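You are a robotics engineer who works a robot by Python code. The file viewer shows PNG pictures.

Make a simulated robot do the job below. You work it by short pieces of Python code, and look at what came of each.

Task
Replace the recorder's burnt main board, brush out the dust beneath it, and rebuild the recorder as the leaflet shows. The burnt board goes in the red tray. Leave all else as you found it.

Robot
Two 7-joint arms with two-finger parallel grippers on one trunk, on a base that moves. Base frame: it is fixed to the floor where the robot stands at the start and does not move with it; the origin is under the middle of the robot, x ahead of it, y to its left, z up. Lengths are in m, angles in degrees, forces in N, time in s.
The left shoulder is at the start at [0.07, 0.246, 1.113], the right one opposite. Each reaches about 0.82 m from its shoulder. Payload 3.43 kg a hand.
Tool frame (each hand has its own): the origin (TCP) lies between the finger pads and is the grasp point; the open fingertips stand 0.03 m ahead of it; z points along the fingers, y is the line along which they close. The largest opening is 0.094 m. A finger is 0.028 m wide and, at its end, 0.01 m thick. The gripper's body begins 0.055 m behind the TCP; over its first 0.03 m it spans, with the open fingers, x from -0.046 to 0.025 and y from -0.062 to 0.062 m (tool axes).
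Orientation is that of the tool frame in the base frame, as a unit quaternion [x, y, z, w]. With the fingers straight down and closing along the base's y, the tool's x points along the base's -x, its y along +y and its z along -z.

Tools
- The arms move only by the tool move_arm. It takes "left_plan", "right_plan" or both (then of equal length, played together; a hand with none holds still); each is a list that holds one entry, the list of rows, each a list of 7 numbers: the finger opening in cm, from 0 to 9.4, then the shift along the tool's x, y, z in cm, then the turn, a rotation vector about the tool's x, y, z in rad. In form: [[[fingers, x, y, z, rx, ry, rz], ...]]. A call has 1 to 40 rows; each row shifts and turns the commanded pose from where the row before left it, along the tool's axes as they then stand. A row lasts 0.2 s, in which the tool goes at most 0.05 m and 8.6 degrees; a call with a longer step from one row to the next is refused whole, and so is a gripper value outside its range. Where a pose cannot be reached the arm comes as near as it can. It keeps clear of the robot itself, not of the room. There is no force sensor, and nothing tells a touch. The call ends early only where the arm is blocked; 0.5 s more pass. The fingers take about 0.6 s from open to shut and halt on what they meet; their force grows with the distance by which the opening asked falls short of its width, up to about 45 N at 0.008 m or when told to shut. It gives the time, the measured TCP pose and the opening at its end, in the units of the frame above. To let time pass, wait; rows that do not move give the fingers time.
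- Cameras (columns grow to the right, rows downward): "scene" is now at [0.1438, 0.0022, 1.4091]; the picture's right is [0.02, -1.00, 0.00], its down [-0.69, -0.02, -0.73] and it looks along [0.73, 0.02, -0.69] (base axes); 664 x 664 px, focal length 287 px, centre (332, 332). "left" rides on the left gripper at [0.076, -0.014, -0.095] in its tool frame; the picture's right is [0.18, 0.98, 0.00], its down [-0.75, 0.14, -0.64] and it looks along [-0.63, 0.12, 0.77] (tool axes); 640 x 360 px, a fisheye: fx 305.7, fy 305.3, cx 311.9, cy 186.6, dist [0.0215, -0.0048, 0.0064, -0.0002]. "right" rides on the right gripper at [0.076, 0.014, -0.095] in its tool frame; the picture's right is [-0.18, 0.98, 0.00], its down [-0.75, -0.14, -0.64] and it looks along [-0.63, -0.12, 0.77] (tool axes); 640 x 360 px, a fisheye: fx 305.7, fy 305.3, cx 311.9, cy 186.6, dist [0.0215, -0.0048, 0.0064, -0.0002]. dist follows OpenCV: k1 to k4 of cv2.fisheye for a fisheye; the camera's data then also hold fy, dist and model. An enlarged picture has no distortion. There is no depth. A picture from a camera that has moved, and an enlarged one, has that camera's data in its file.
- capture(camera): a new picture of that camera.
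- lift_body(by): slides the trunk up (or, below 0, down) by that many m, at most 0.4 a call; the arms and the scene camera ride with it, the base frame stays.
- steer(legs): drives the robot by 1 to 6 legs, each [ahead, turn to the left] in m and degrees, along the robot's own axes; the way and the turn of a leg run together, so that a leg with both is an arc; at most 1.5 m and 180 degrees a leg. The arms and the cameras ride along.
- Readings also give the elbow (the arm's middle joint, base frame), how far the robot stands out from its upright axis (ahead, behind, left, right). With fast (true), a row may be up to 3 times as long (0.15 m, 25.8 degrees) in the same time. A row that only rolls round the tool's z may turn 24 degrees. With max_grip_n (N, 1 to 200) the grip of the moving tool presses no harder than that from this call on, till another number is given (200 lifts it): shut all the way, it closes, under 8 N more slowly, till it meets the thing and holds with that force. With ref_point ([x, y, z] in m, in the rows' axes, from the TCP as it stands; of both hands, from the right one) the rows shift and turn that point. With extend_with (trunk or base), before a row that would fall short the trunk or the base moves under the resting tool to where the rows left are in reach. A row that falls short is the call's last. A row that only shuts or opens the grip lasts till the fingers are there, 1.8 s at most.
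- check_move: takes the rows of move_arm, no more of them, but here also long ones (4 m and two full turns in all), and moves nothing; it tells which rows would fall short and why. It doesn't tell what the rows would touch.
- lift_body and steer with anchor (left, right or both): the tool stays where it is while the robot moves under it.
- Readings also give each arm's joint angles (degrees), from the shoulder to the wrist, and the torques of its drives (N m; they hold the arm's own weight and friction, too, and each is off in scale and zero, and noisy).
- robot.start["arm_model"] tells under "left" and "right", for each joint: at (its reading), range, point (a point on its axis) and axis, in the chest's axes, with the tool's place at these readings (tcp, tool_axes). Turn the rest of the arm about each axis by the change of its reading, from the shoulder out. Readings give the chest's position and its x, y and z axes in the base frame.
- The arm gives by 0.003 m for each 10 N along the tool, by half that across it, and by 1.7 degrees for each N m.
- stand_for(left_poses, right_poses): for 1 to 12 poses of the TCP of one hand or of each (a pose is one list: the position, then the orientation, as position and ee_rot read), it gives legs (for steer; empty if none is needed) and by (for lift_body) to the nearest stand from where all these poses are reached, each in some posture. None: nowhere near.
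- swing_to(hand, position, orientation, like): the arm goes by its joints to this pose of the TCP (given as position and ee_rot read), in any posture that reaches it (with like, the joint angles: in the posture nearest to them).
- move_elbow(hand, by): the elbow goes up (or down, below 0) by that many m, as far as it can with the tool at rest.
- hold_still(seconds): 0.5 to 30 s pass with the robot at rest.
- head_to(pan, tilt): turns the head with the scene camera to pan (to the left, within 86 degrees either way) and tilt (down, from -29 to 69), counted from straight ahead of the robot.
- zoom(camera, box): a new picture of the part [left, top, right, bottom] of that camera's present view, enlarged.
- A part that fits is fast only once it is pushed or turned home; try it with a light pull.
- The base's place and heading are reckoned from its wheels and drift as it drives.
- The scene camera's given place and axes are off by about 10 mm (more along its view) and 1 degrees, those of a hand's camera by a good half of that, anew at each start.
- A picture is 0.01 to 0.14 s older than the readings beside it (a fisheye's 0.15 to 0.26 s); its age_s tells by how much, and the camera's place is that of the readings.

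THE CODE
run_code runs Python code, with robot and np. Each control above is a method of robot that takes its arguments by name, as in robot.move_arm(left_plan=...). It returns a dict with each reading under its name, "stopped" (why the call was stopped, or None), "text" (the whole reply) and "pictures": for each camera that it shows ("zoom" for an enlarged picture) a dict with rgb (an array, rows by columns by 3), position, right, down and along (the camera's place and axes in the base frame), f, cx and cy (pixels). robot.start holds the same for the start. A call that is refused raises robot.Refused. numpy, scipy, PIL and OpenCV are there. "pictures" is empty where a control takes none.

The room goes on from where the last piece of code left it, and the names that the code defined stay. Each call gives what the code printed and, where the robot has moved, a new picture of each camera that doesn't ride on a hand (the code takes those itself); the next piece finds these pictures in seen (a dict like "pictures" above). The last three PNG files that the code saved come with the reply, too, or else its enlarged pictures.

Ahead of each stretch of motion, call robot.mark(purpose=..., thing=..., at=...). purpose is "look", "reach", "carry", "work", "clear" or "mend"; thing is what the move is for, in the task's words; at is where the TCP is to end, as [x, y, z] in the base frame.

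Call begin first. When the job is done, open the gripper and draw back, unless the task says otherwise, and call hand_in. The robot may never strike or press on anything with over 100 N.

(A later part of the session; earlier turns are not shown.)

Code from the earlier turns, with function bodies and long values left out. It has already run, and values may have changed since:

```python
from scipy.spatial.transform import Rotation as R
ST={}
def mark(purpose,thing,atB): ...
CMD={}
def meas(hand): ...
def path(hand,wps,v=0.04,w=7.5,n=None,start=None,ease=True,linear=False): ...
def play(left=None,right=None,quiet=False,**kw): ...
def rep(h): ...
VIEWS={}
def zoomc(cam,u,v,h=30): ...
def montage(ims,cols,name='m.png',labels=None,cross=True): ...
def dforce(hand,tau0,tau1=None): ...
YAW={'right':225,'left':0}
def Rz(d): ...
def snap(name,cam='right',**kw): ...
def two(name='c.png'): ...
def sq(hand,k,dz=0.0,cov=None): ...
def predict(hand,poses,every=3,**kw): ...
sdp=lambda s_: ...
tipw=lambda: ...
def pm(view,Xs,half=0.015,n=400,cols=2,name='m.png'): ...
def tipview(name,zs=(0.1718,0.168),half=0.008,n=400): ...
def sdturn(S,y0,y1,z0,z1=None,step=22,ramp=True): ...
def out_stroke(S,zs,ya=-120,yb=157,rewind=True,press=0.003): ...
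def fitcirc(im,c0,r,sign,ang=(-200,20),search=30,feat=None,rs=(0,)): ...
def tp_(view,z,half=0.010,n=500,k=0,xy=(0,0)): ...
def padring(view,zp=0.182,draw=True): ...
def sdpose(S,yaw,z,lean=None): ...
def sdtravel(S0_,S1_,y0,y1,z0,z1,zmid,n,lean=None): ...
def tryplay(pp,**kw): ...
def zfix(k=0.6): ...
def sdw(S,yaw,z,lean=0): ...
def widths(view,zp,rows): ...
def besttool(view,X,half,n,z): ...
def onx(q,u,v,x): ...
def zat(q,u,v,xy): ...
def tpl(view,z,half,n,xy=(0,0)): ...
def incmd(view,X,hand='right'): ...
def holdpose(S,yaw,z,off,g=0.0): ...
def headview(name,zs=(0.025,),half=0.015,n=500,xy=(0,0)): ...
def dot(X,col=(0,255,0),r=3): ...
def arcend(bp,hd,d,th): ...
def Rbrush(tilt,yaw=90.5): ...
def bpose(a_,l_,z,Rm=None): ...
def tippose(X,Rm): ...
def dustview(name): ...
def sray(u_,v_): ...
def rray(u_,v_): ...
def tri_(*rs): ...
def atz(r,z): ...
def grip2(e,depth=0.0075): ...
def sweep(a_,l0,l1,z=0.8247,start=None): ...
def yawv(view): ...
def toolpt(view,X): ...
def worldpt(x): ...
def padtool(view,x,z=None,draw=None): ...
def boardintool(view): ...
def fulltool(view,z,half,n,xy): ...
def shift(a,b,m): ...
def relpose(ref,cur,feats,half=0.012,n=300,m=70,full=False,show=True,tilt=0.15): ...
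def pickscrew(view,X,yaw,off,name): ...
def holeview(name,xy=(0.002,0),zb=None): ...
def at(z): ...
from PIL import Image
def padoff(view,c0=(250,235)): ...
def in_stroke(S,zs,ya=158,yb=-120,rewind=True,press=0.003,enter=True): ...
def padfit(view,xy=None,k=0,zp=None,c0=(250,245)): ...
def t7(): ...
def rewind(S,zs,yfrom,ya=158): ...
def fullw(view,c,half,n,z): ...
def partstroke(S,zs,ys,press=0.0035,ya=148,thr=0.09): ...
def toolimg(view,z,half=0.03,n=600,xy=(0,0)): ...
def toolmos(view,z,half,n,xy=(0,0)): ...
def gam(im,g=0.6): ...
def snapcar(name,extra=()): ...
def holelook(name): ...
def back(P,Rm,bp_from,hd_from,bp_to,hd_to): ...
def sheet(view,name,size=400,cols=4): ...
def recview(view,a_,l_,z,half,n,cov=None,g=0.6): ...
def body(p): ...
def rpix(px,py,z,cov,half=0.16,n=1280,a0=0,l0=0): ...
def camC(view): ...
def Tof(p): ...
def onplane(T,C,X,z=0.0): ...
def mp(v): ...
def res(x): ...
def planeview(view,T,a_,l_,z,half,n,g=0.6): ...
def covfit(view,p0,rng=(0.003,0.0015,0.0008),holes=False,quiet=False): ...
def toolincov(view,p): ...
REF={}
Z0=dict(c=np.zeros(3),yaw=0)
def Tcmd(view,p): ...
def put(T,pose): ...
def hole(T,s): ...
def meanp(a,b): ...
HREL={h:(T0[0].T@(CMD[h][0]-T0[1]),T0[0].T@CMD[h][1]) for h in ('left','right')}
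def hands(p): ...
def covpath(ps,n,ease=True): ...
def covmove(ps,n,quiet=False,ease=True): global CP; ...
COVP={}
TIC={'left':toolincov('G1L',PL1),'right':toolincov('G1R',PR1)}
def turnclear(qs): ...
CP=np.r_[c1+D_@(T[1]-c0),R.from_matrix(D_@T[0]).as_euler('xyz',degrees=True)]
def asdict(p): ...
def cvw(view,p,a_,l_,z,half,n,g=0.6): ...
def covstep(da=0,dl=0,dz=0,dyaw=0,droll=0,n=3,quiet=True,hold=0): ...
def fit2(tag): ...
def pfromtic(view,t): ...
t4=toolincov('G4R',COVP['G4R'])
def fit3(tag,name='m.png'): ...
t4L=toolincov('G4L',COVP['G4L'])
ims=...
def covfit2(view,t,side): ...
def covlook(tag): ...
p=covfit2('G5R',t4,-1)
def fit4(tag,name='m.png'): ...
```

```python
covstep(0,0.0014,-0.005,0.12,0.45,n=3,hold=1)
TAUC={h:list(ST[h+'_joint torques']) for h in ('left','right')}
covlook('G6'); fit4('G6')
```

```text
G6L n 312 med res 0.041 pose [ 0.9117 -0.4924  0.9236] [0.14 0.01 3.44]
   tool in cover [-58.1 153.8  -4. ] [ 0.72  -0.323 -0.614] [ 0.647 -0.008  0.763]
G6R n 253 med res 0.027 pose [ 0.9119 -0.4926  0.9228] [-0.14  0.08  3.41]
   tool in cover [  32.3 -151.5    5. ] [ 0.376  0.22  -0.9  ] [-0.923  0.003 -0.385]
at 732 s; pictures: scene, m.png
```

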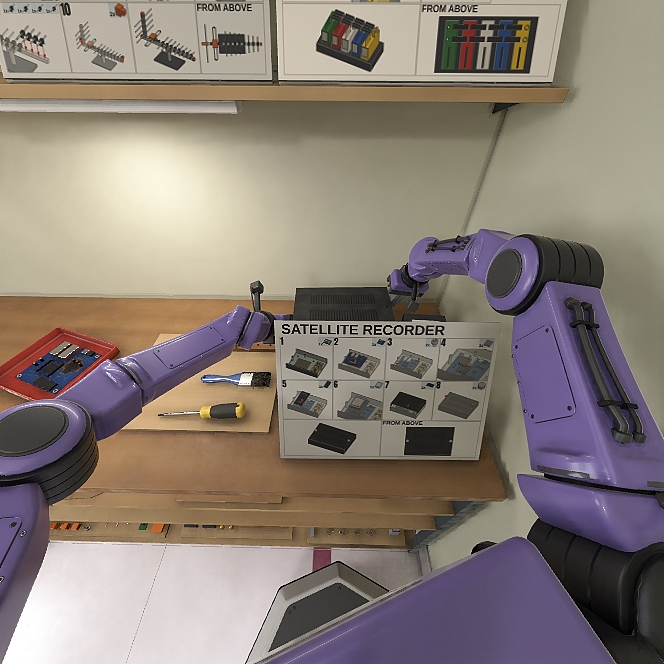

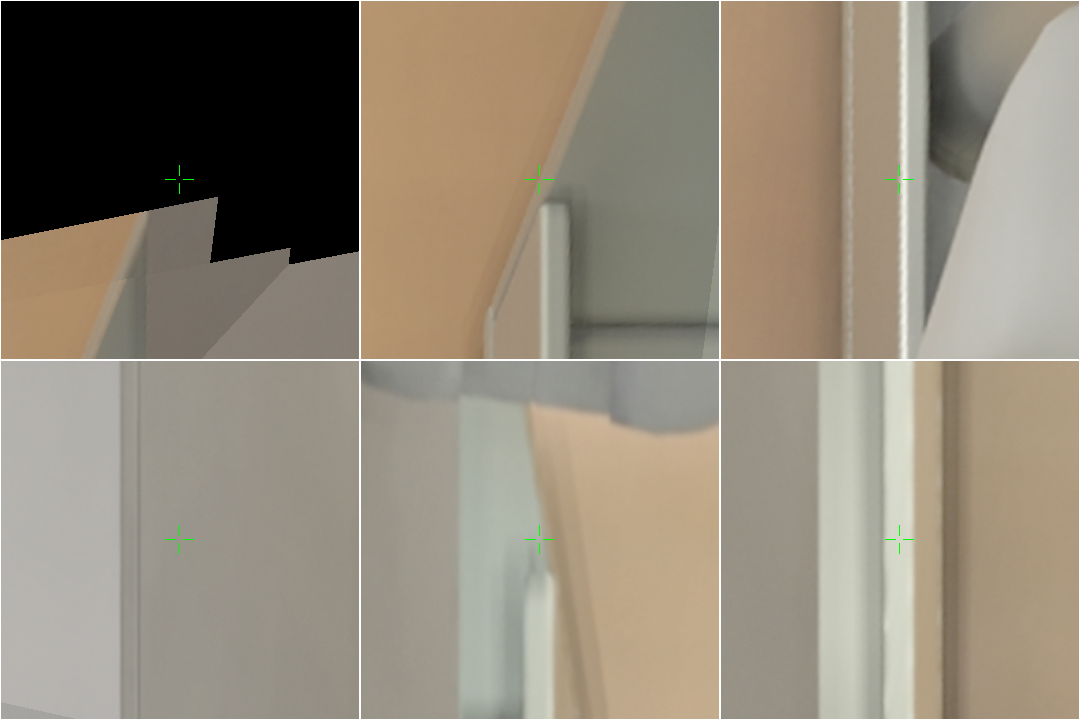

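```python
def fz(): return {h:np.round(Rz(3.5).T@dforce(h,TAUC[h]),1) for h in TAUC}
covstep(0,-0.00025,-0.006,n=2,hold=1); print(fz(),[round(meas(h)[0][2]-CMD[h][0][2],4) for h in TAUC])
covlook('G7'); fit4('G7')
```

```text
{'left': array([-0.3,  0.4, -0.2]), 'right': array([-0. ,  0.2, -0.2])} [np.float64(-0.0032), np.float64(-0.003)]
G7L n 312 med res 0.039 pose [ 0.9114 -0.4932  0.9184] [0.01 0.05 3.6 ]
   tool in cover [-58.1 153.9  -4. ] [ 0.72  -0.324 -0.614] [ 0.647 -0.009  0.763]
G7R n 253 med res 0.03 pose [ 0.9113 -0.4927  0.9181] [-0.17  0.06  3.51]
   tool in cover [  32.2 -151.5    5. ] [ 0.376  0.22  -0.9  ] [-0.923  0.004 -0.385]
at 733 s; pictures: scene, m.png
```

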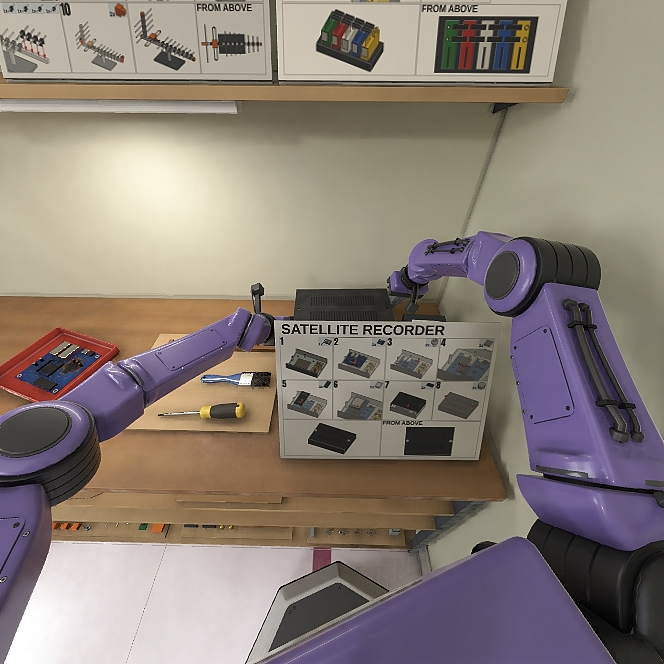

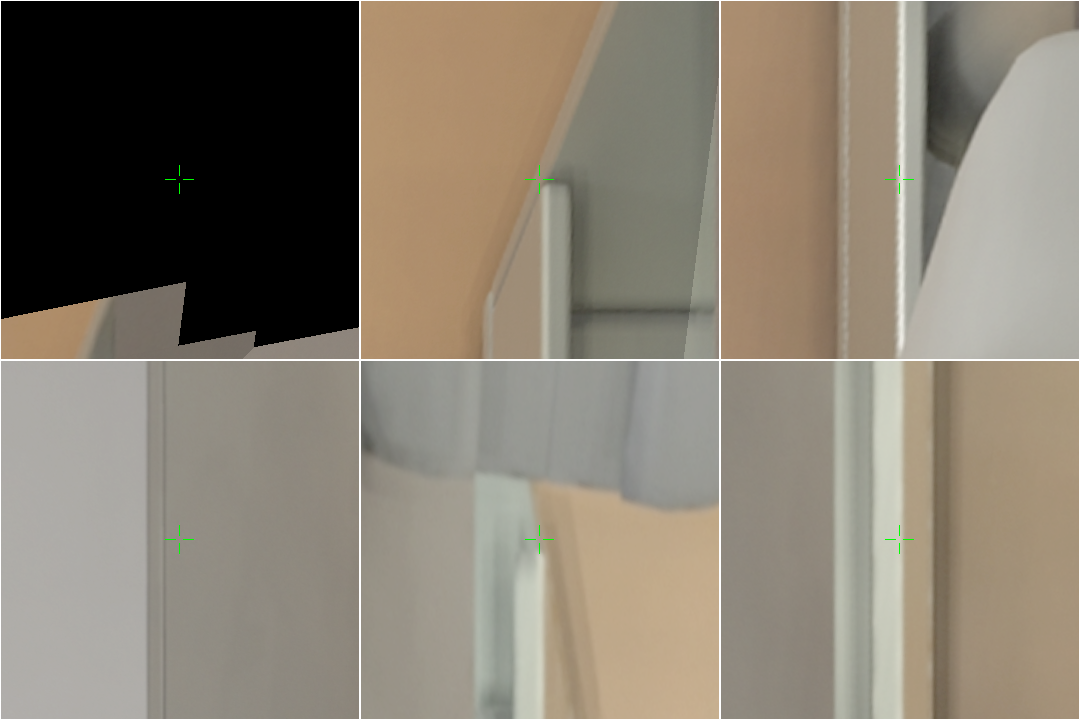

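```python
pl=covpath([CP+np.array([0,0,-0.042,0,0,0])],6)
for h in pl: predict(h,pl[h],every=6)
covstep(0,0,-0.014,n=3); f=fz(); print(f)
if min(f['left'][2],f['right'][2])>-3:
    TAUC={h:list(ST[h+'_joint torques']) for h in ('left','right')}
    covstep(0,0,-0.018,n=3,hold=1); print(fz())
covlook('G8'); fit4('G8'); rep('right'); rep('left')
def holes(tag,name='m2.png'):
    pL,pR=COVP[tag+'L'],COVP[tag+'R']
    montage([planeview(tag+'L',Tof(pL),0,0.125,0,0.006,400),planeview(tag+'R',Tof(pR),0,-0.125,0,0.006,400),planeview(tag+'L',Tof(pL),-0.092,0.11,0,0.01,400),planeview(tag+'L',Tof(pL),-0.092,-0.128,0,0.01,400)],4,name)
holes('G8')
```

```text
0 [87.  0. 69. 52. 79. 23. 29.] elbow [ 0.407 -0.17   1.127] wrist [ 0.702 -0.297  1.03 ] leaf 0.077 shelf 0.362 err 0.0
5 [82. -2. 69. 47. 80. 20. 26.] elbow [ 0.407 -0.181  1.103] wrist [ 0.702 -0.297  0.991] leaf 0.084 shelf 0.396 err 0.0
0 [118.  23.  -0.  59.  20. -42.  -2.] elbow [ 0.588 -0.722  1.249] wrist [ 0.884 -0.687  1.093] leaf 0.1 shelf 0.229 err 0.0
5 [112.  24.   2.  56.  21. -39.  -5.] elbow [ 0.596 -0.72   1.224] wrist [ 0.884 -0.687  1.055] leaf 0.075 shelf 0.253 err 0.0
{'left': array([-1.4,  0.7, -0.3]), 'right': array([-0.2, -1.1, -0.3])}
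{'left': array([-0.7, -1. ,  0.5]), 'right': array([-0.9,  1. ,  0.4])}
G8L n 312 med res 0.04 pose [ 0.9107 -0.4933  0.8863] [-0.06  0.06  3.76]
   tool in cover [-58.  154.   -3.9] [ 0.718 -0.326 -0.614] [ 0.647 -0.011  0.762]
G8R n 257 med res 0.028 pose [ 0.9108 -0.4934  0.8857] [-0.18  0.08  3.51]
   tool in cover [  32.2 -151.6    4.9] [ 0.376  0.221 -0.9  ] [-0.923  0.006 -0.384]
right t 734.5 P [ 0.9521 -0.6431  0.8905] err mm [ 2.2 -6.9 -3.6] deg [ 1.72 -0.62 -0.07] w 0.0 
   q [113.4, 23.1, 0.0, 56.9, 19.7, -39.1, -3.8] tau [18.99, -13.47, 10.92, -3.96, 2.26, -0.66, -0.06] elbow [ 0.594  -0.7159  1.2283]
left t 734.5 P [ 0.8423 -0.3439  0.8822] err mm [-0.2  9.3 -3.5] deg [ 0.89 -0.39 -0.07] w 0.0 
   q [83.9, -0.8, 68.6, 48.6, 78.9, 21.6, 27.9] tau [22.17, -12.69, 12.63, 7.13, 0.3, -2.51, 0.35] elbow [ 0.4051 -0.1739  1.11  ]
at 734 s; pictures: scene, m.png, m2.png
```

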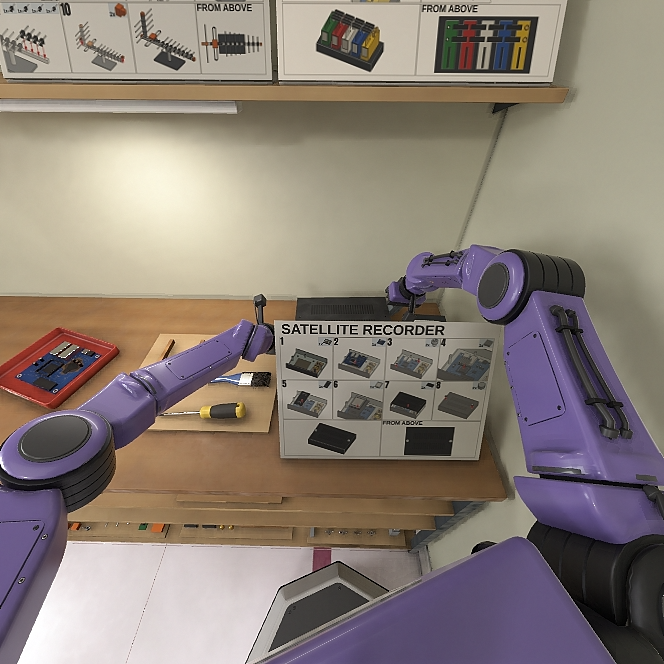

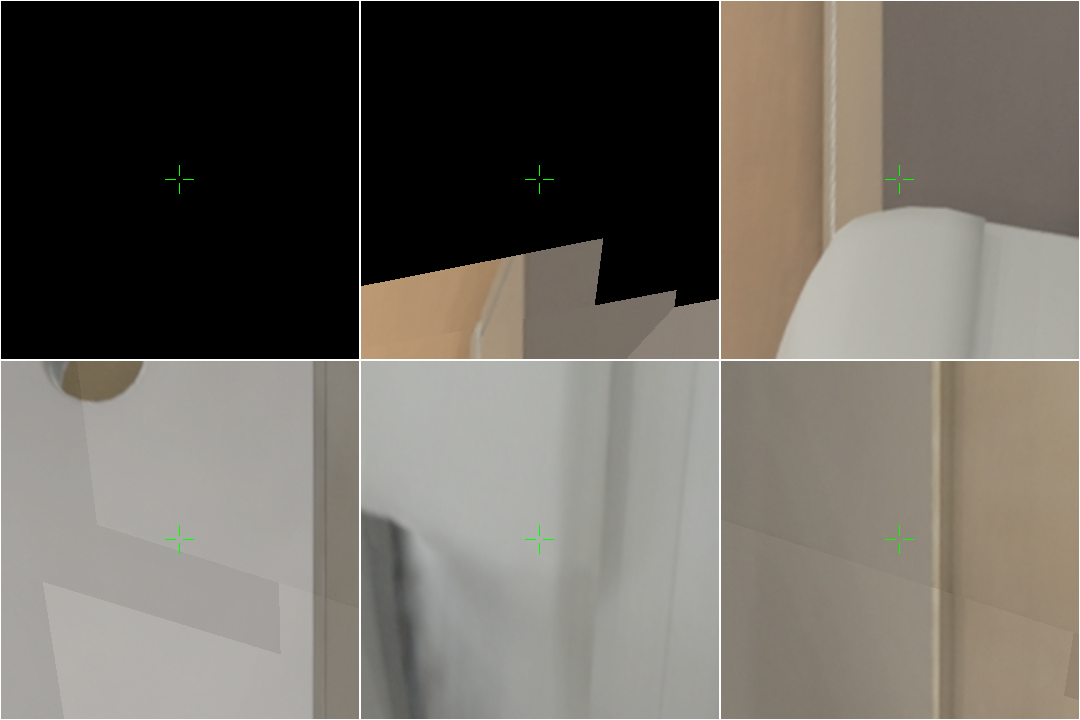

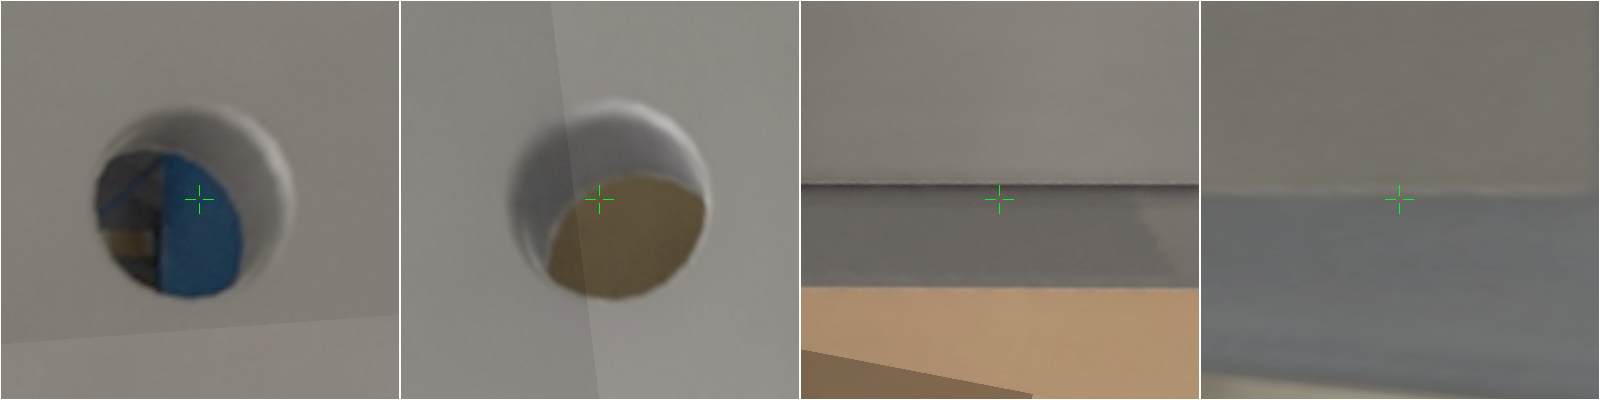

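```python
TAUC={h:list(ST[h+'_joint torques']) for h in ('left','right')}
covstep(0,0.0001,-0.0075,n=2,hold=1); f=fz(); print(f,[round(meas(h)[0][2],4) for h in TAUC])
for i in range(3):
    if max(f['left'][2],f['right'][2])<-2.0 or min(f['left'][2],f['right'][2])<-5: break
    covstep(0,0,-0.0018,n=1,hold=1); f=fz(); print(f,[round(meas(h)[0][2],4) for h in TAUC])
covlook('G9'); holes('G9')
COVP['cL0L']=REF['cL0']; COVP['cL0R']=REF['cR0']; VIEWS['cL0L']=VIEWS['cL0']; VIEWS['cL0R']=VIEWS['cR0']; holes('cL0','m3.png')
two()
```

```text
{'left': array([-3.5,  1.9,  1.2]), 'right': array([-0.9, -1.4,  1.7])} [np.float64(0.8744), np.float64(0.8817)]
{'left': array([ 2.3,  0.1, -3.8]), 'right': array([-0.4, -1.7, -1.3])} [np.float64(0.873), np.float64(0.8813)]
{'left': array([ 1.9,  0.2, -7. ]), 'right': array([ 0.3, -2.8, -2.2])} [np.float64(0.8728), np.float64(0.8813)]
G9L n 312 med res 0.038 pose [ 0.911  -0.4931  0.8777] [ 0.09 -0.24  3.74]
   tool in cover [-57.9 154.2  -4. ] [ 0.718 -0.328 -0.613] [ 0.647 -0.008  0.762]
G9R n 256 med res 0.03 pose [ 0.9115 -0.4929  0.8764] [-0.03 -0.14  3.56]
   tool in cover [  32.2 -151.7    5. ] [ 0.376  0.221 -0.9  ] [-0.923  0.005 -0.384]
at 737 s; pictures: scene, m2.png, m3.png, c.png
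```

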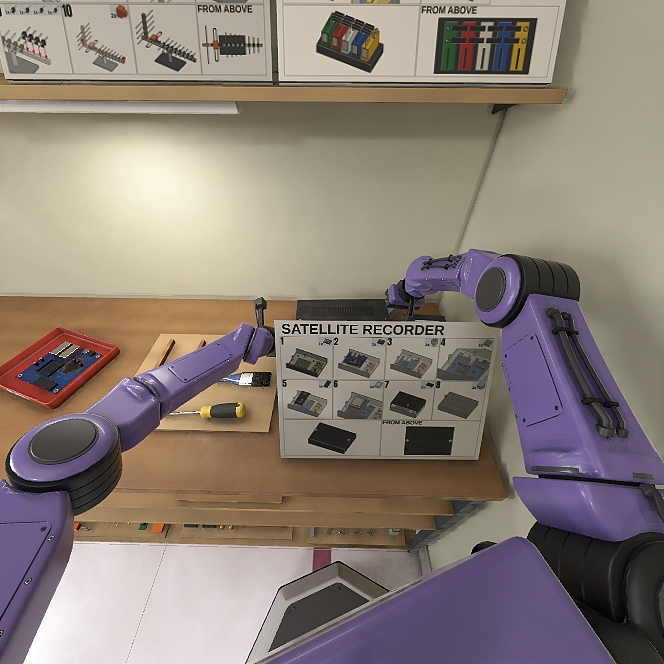

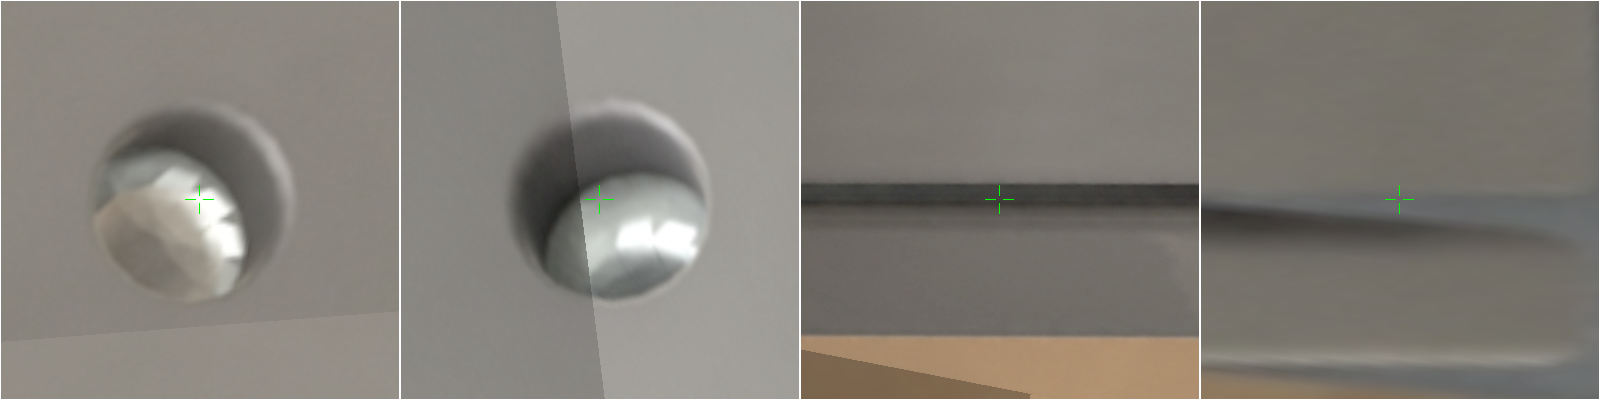

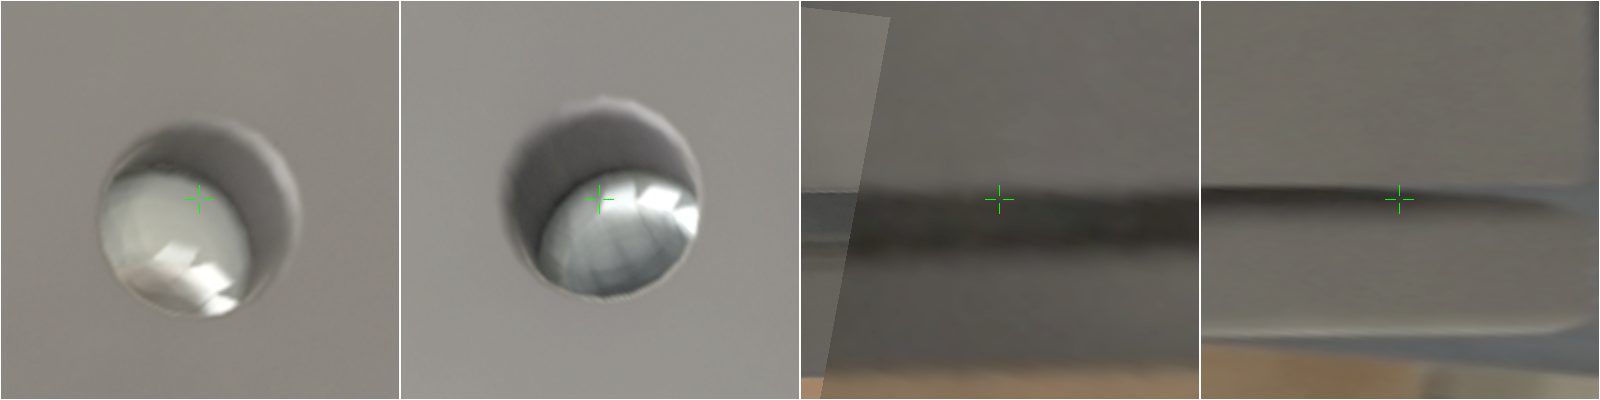

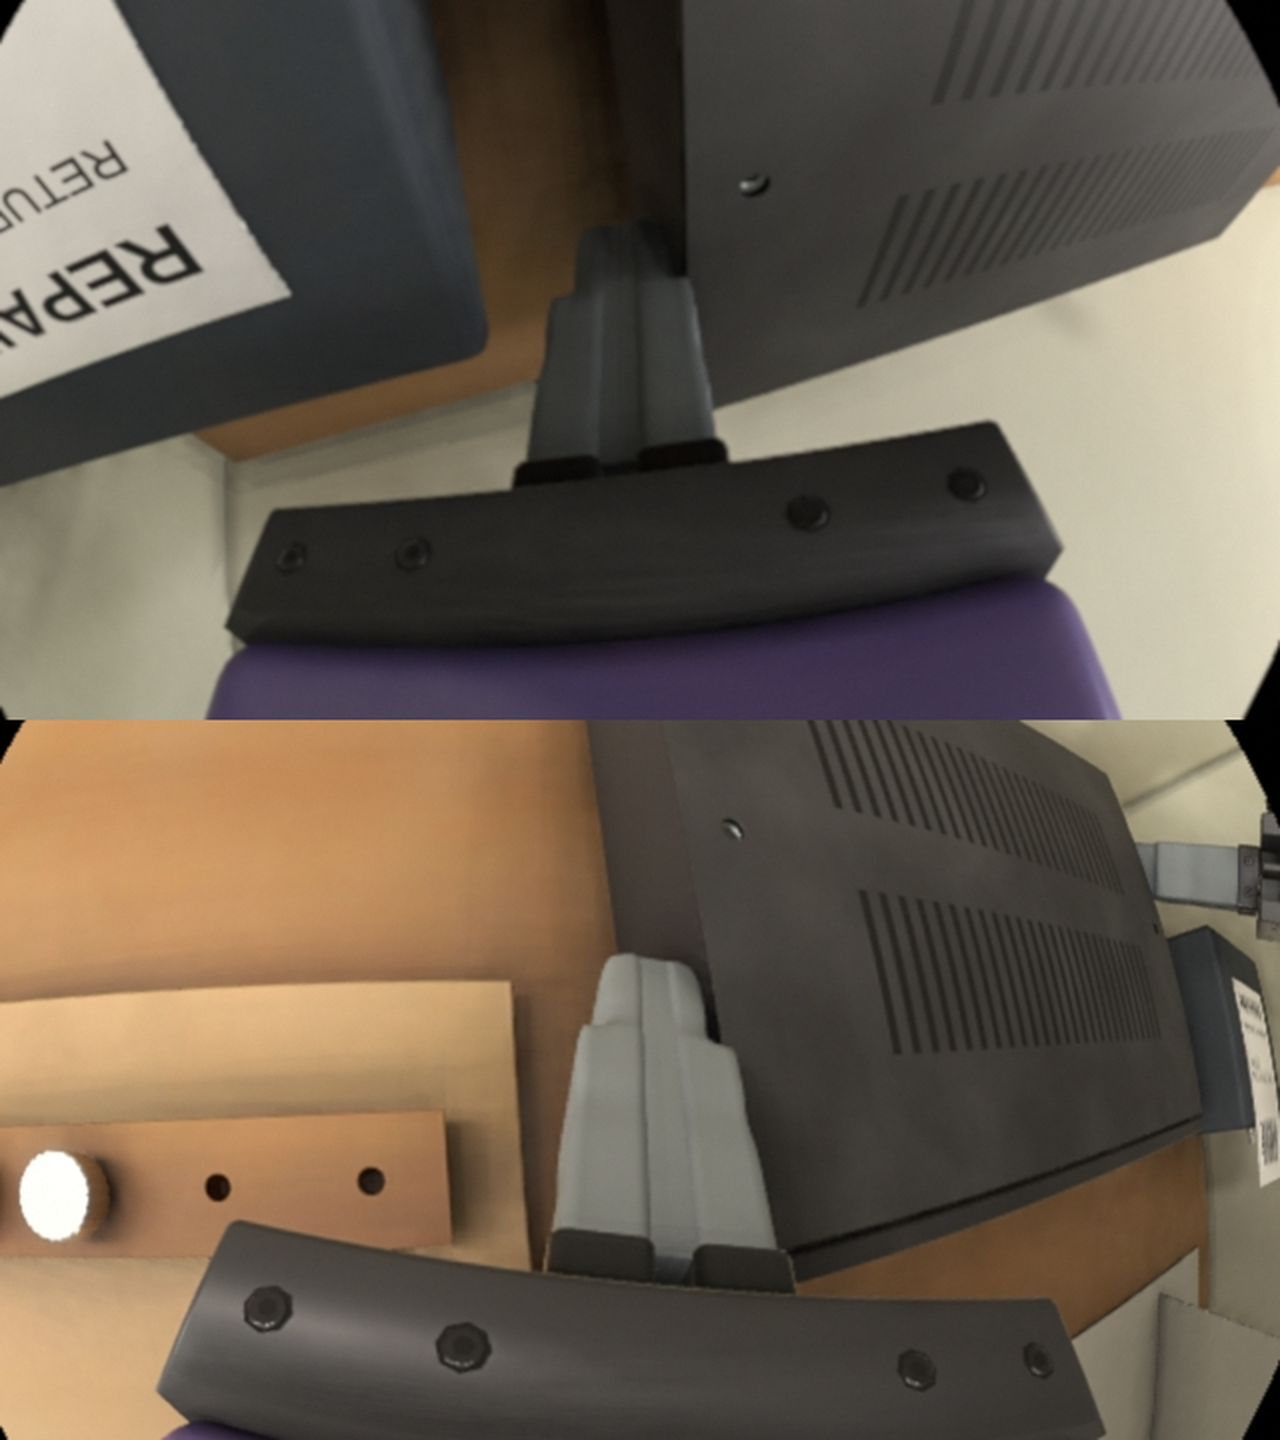

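```python
mark('work','cover',CMD['right'][0])
covstep(-0.0002,0,0.0022,0,n=1)
covstep(-0.0008,0,0.0,-0.22,n=1,hold=1); print(fz())
covlook('G10'); holes('G10')
```

```text
{'left': array([ 4. , -0.3, -3.8]), 'right': array([-2.7, -2.8,  1.4])}
G10L n 311 med res 0.041 pose [ 0.9096 -0.4927  0.8775] [ 0.16 -0.1   3.55]
   tool in cover [-58.1 153.9  -3.9] [ 0.722 -0.318 -0.615] [ 0.648 -0.003  0.762]
G10R n 256 med res 0.029 pose [ 0.9099 -0.4926  0.8772] [-0.08  0.01  3.34]
   tool in cover [  32.2 -151.9    4.9] [ 0.376  0.226 -0.899] [-0.923  0.008 -0.384]
at 738 s; pictures: scene, m2.png
```

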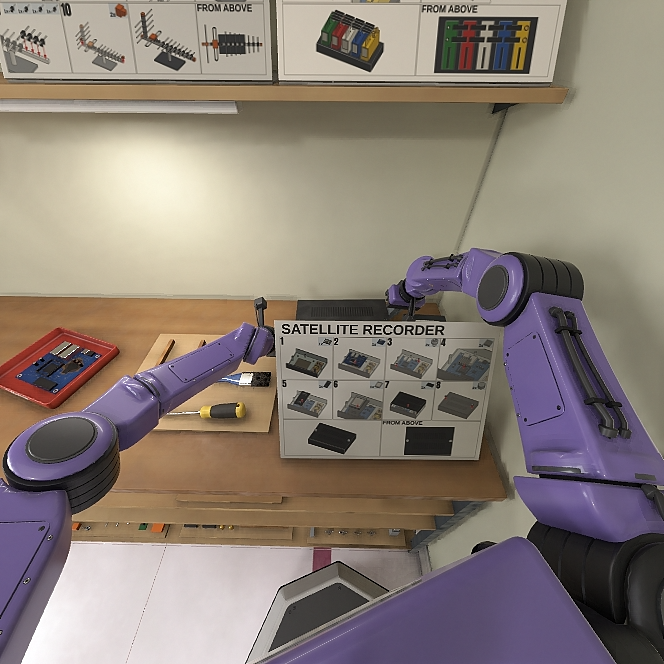

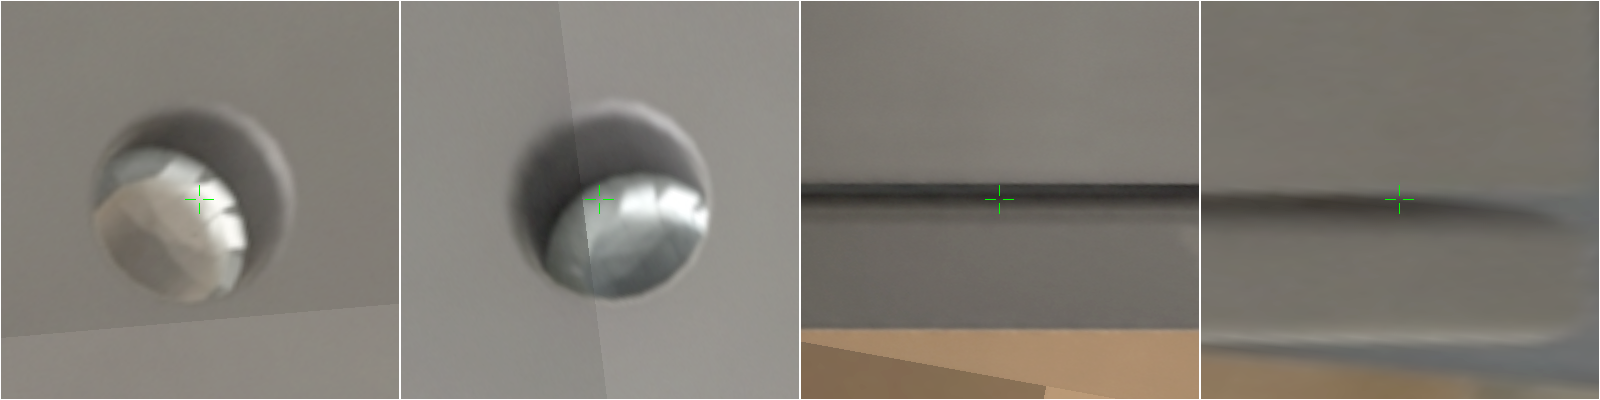

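```python
def relhands(k,gap,dz,da=(0,0)):
    T=Tof(CP); out={}
    for h,d_ in zip(('left','right'),da):
        P,Rm=HREL[h]; P=P+(sq(h,k,0,Z0)[0]-sq(h,1,0,Z0)[0])+np.array([d_,gap*(1 if h=='left' else -1),dz]); out[h]=put(T,(P,Rm))
    return out
seq=[relhands(0.75,0,0.0003),relhands(0.5,0,0.0005),relhands(0.25,0,0.0008),relhands(0,0,0.001),relhands(0,0.006,0.002)]
pl={h:[s_[h] for s_ in seq] for h in ('left','right')}
e1=relhands(0,0.012,0.035,(-0.01,0)); e2=relhands(0,0.012,0.083,(-0.05,0)); e2['left']=relhands(0,0.04,0.085,(-0.06,0))['left']
for h in pl: pl[h]+=path(h,[e1[h],e2[h]],n=5,start=pl[h][-1]); predict(h,pl[h],every=9)
mark('clear','cover',e2['right'][0])
play(**pl)
snap('H0L','left'); snap('H0R','right')
pL=covfit('H0L',[0.91,-0.4927,0.877,0,0,3.45]); pR=covfit('H0R',[0.91,-0.4927,0.877,0,0,3.45]); COVP['H0L']=pL; COVP['H0R']=pR
holes('H0'); two()
for n_ in ['a0','a1','a2','a3','a3b','k0','k1','k2','k3','k4','k5','k6','r0','r1','r2','r3','r4','r5']:
    v=VIEWS[n_]; print(n_,np.round(v['pose'][0],4),round(yawv(n_),1),v['w'],v['base'],len(v['tiles']))
```

```text
0 [82. -1. 70. 47. 81. 21. 25.] elbow [ 0.406 -0.177  1.102] wrist [ 0.701 -0.293  0.993] leaf 0.087 shelf 0.395 err 0.0
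9 [99. 19. 65. 81. 65. 25. 48.] elbow [ 0.364 -0.083  1.184] wrist [ 0.637 -0.247  1.078] leaf 0.128 shelf 0.358 err 0.0
0 [113.  24.   2.  57.  20. -39.  -5.] elbow [ 0.594 -0.722  1.225] wrist [ 0.882 -0.69   1.056] leaf 0.075 shelf 0.253 err 0.0
9 [124.  25.  -2.  60.  20. -48.  -1.] elbow [ 0.577 -0.735  1.271] wrist [ 0.885 -0.71   1.139] leaf 0.129 shelf 0.2 err 0.0
left t 740.5 P [ 0.7779 -0.3035  0.9602] err mm [ 0.8 -0.2 -2.1] deg [ 0.05 -0.05 -0.04] w 0.0 
   q [98.1, 19.3, 66.8, 81.2, 63.4, 25.9, 47.1] tau [19.86, 0.41, 9.99, -0.55, -0.24, -0.56, 0.23] elbow [ 0.3658 -0.0839  1.1818]
right t 740.5 P [ 0.9521 -0.6568  0.9659] err mm [ 1.2  2.6 -2.1] deg [-0.   -0.09 -0.15] w 0.0 
   q [123.2, 25.0, -1.9, 59.3, 19.6, -47.5, -0.6] tau [16.67, -5.51, 1.93, -6.98, 0.26, 0.4, -0.05] elbow [ 0.5777 -0.7348  1.2702]
H0L n 312 med res 0.04 pose [ 0.9109 -0.4923  0.8757] [0.15 0.08 3.63]
H0R n 312 med res 0.016 pose [ 0.9111 -0.4923  0.8763] [-0.19  0.    3.4 ]
Traceback (most recent call last):
  File "code270", line 16, in <module>
    v=VIEWS[n_]; print(n_,np.round(v['pose'][0],4),round(yawv(n_),1),v['w'],v['base'],len(v['tiles']))
                                                                     ~^^^^^
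KeyError: 'w'
at 740 s; pictures: scene, m2.png, c.png
```

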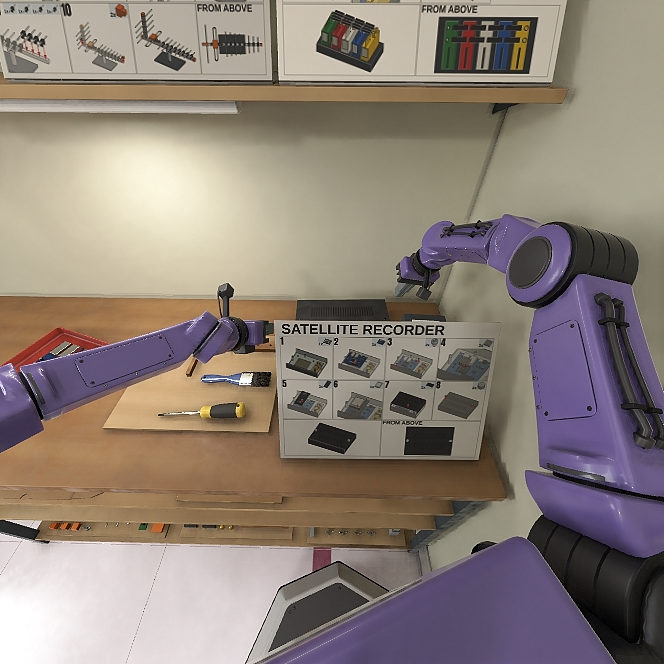

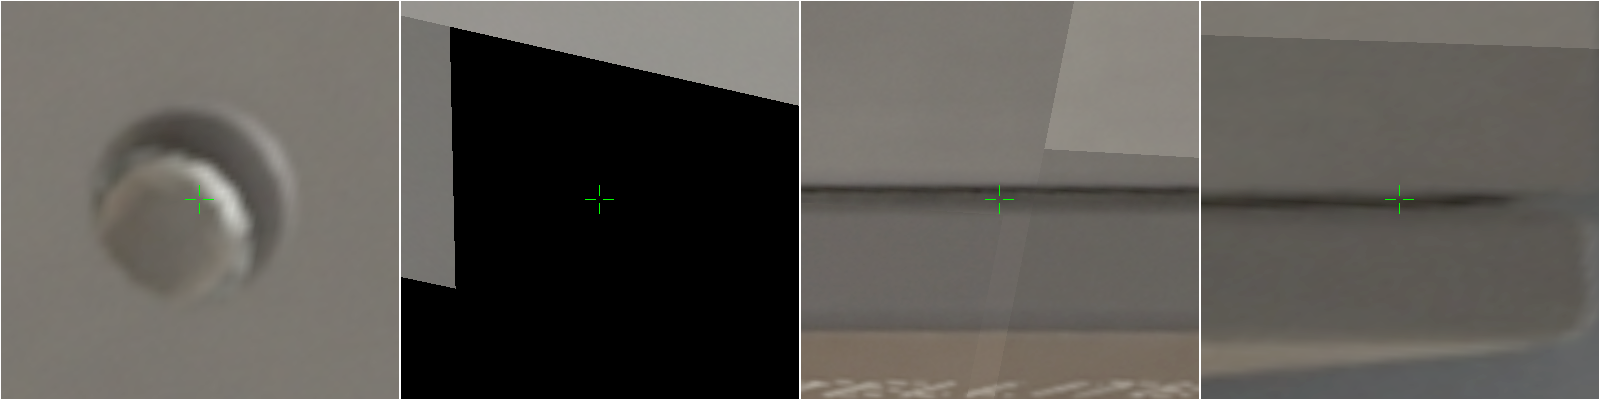

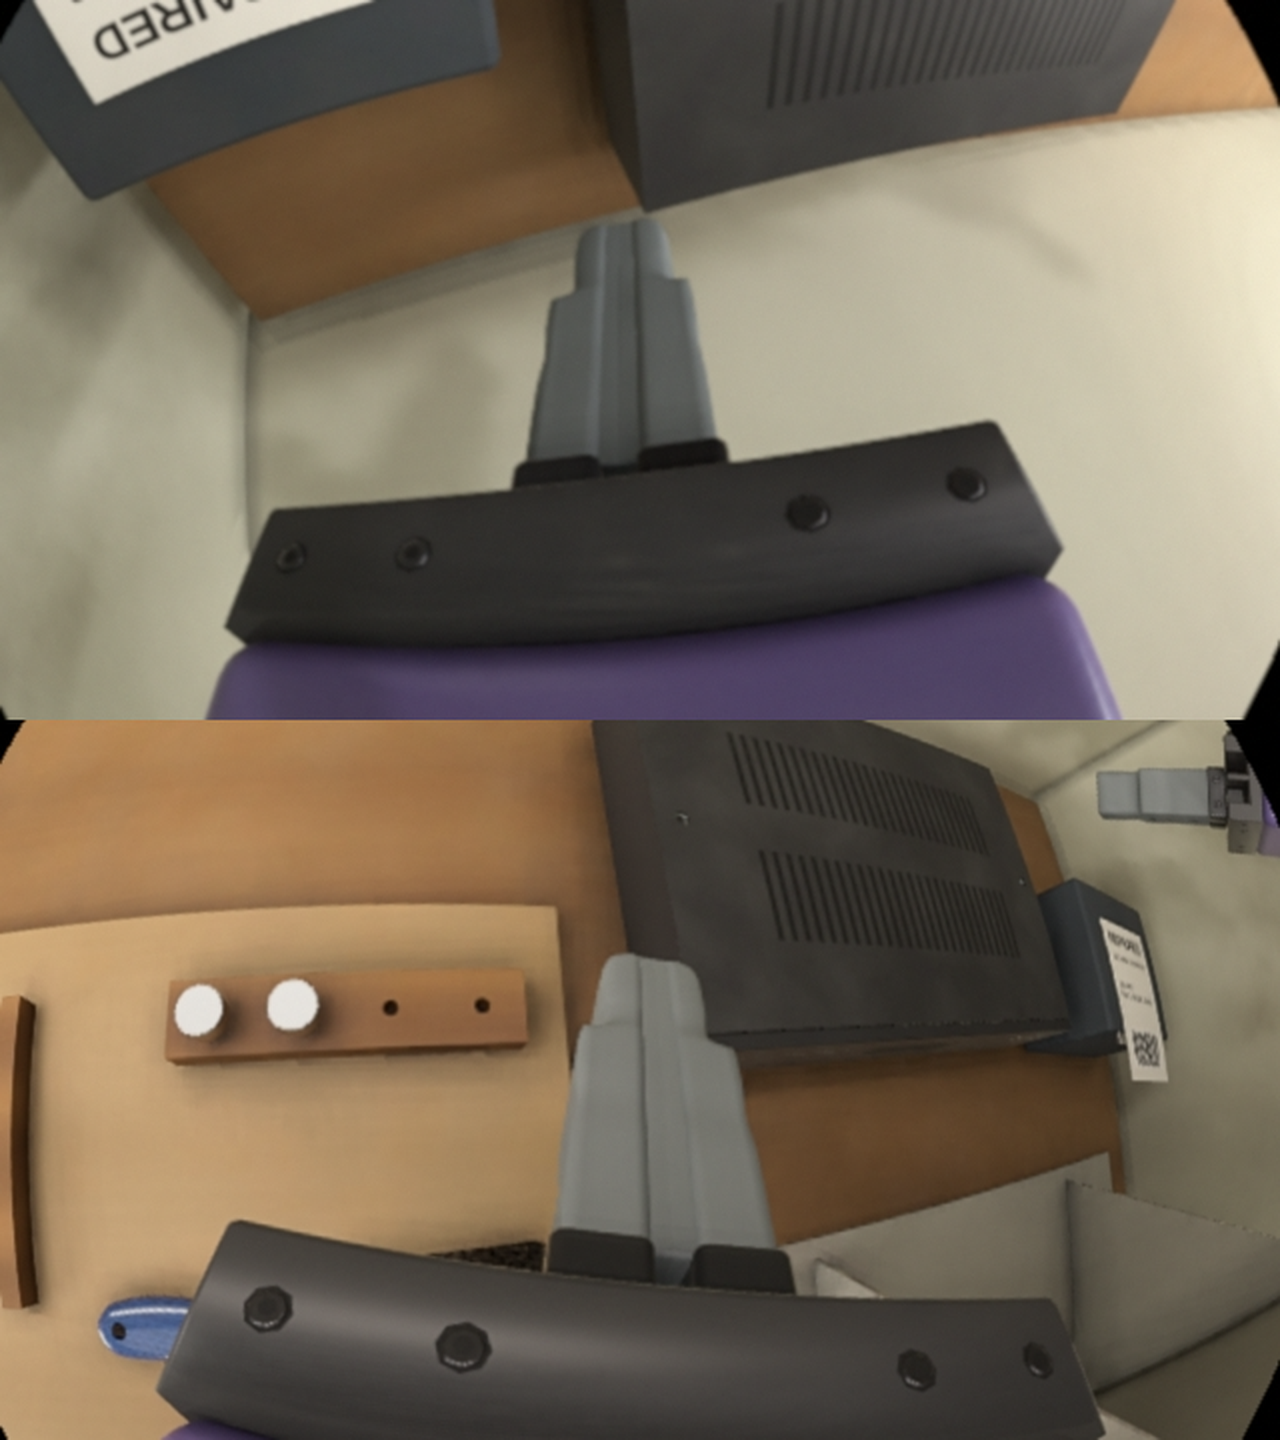

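```python
for n_ in ['a0','a1','a2','a3','a3b','k0','k1','k2','k3','k4','k5','k6','r0','r1','r2','r3','r4','r5']:
    v=VIEWS[n_]; print(n_,np.round(v['pose'][0],4),round(yawv(n_),1),v.get('w'),v.get('base'),len(v['tiles']))
print(YAW)
ims=[np.array(Image.fromarray(VIEWS[n_]['full']['rgb'][20:260,160:480]).resize((400,300),Image.LANCZOS)) for n_ in ['a3b','k0','k1','k2','k3','k4','k5','k6','r0','r1','r2','r3','r4','r5']]
montage(ims,4,'m.png',labels=['a3b','k0','k1','k2','k3','k4','k5','k6','r0','r1','r2','r3','r4','r5'],cross=False)
```

```text
a0 [ 0.5871 -0.2631  0.9805] 65.0 None [0.3052, -0.4343, 82.5] 21
a1 [ 0.7986 -0.2696  0.9998] 5.0 None [0.3052, -0.4342, 82.5] 21
a2 [ 0.8648 -0.3345  0.9751] -55.0 None [0.3052, -0.4342, 82.5] 21
a3 [ 0.8978 -0.38    0.9452] -129.3 None [0.3052, -0.4342, 82.5] 21
a3b [ 0.898  -0.3799  0.945 ] -129.9 0.0503 [0.3052, -0.4342, 82.5] 11
k0 [ 0.8995 -0.3725  0.9071] -150.2 0.03 [0.3052, -0.4342, 82.5] 8
k1 [ 0.8989 -0.373   0.9094] -169.8 0.017 [0.3052, -0.4342, 82.5] 6
k2 [ 0.8987 -0.3737  0.91  ] -134.9 0.0172 [0.3052, -0.4343, 82.5] 5
k3 [ 0.8987 -0.3737  0.91  ] -135.0 0.0172 [0.3052, -0.4342, 82.5] 5
k4 [ 0.9009 -0.3752  0.9119] -135.2 0.017 [0.3052, -0.4342, 82.5] 6
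k5 [ 0.9009 -0.3739  0.9133] -135.2 0.017 [0.3052, -0.4343, 82.5] 5
k6 [ 0.8356 -0.1888  0.8944] 89.8 0.0174 [0.3052, -0.4342, 82.5] 4
r0 [ 0.9157 -0.6175  0.9394] -168.0 0.0397 [0.3052, -0.4342, 82.5] 21
r1 [ 0.9162 -0.6233  0.9094] -176.0 0.0272 [0.3052, -0.4342, 82.5] 1
r2 [ 0.917  -0.6242  0.9099] 169.6 0.0175 [0.3052, -0.4342, 82.5] 2
r3 [ 0.8322 -0.2249  0.8954] 90.2 0.0172 [0.3052, -0.4342, 82.5] 3
r4 [ 0.8352 -0.2243  0.8851] 90.2 0.0172 [0.3052, -0.4342, 82.5] 1
r5 [ 0.8362 -0.2243  0.9339] 89.8 0.0281 [0.3052, -0.4342, 82.5] 21
{'right': 3.2, 'left': 0}
at 740 s; pictures: m.png
```

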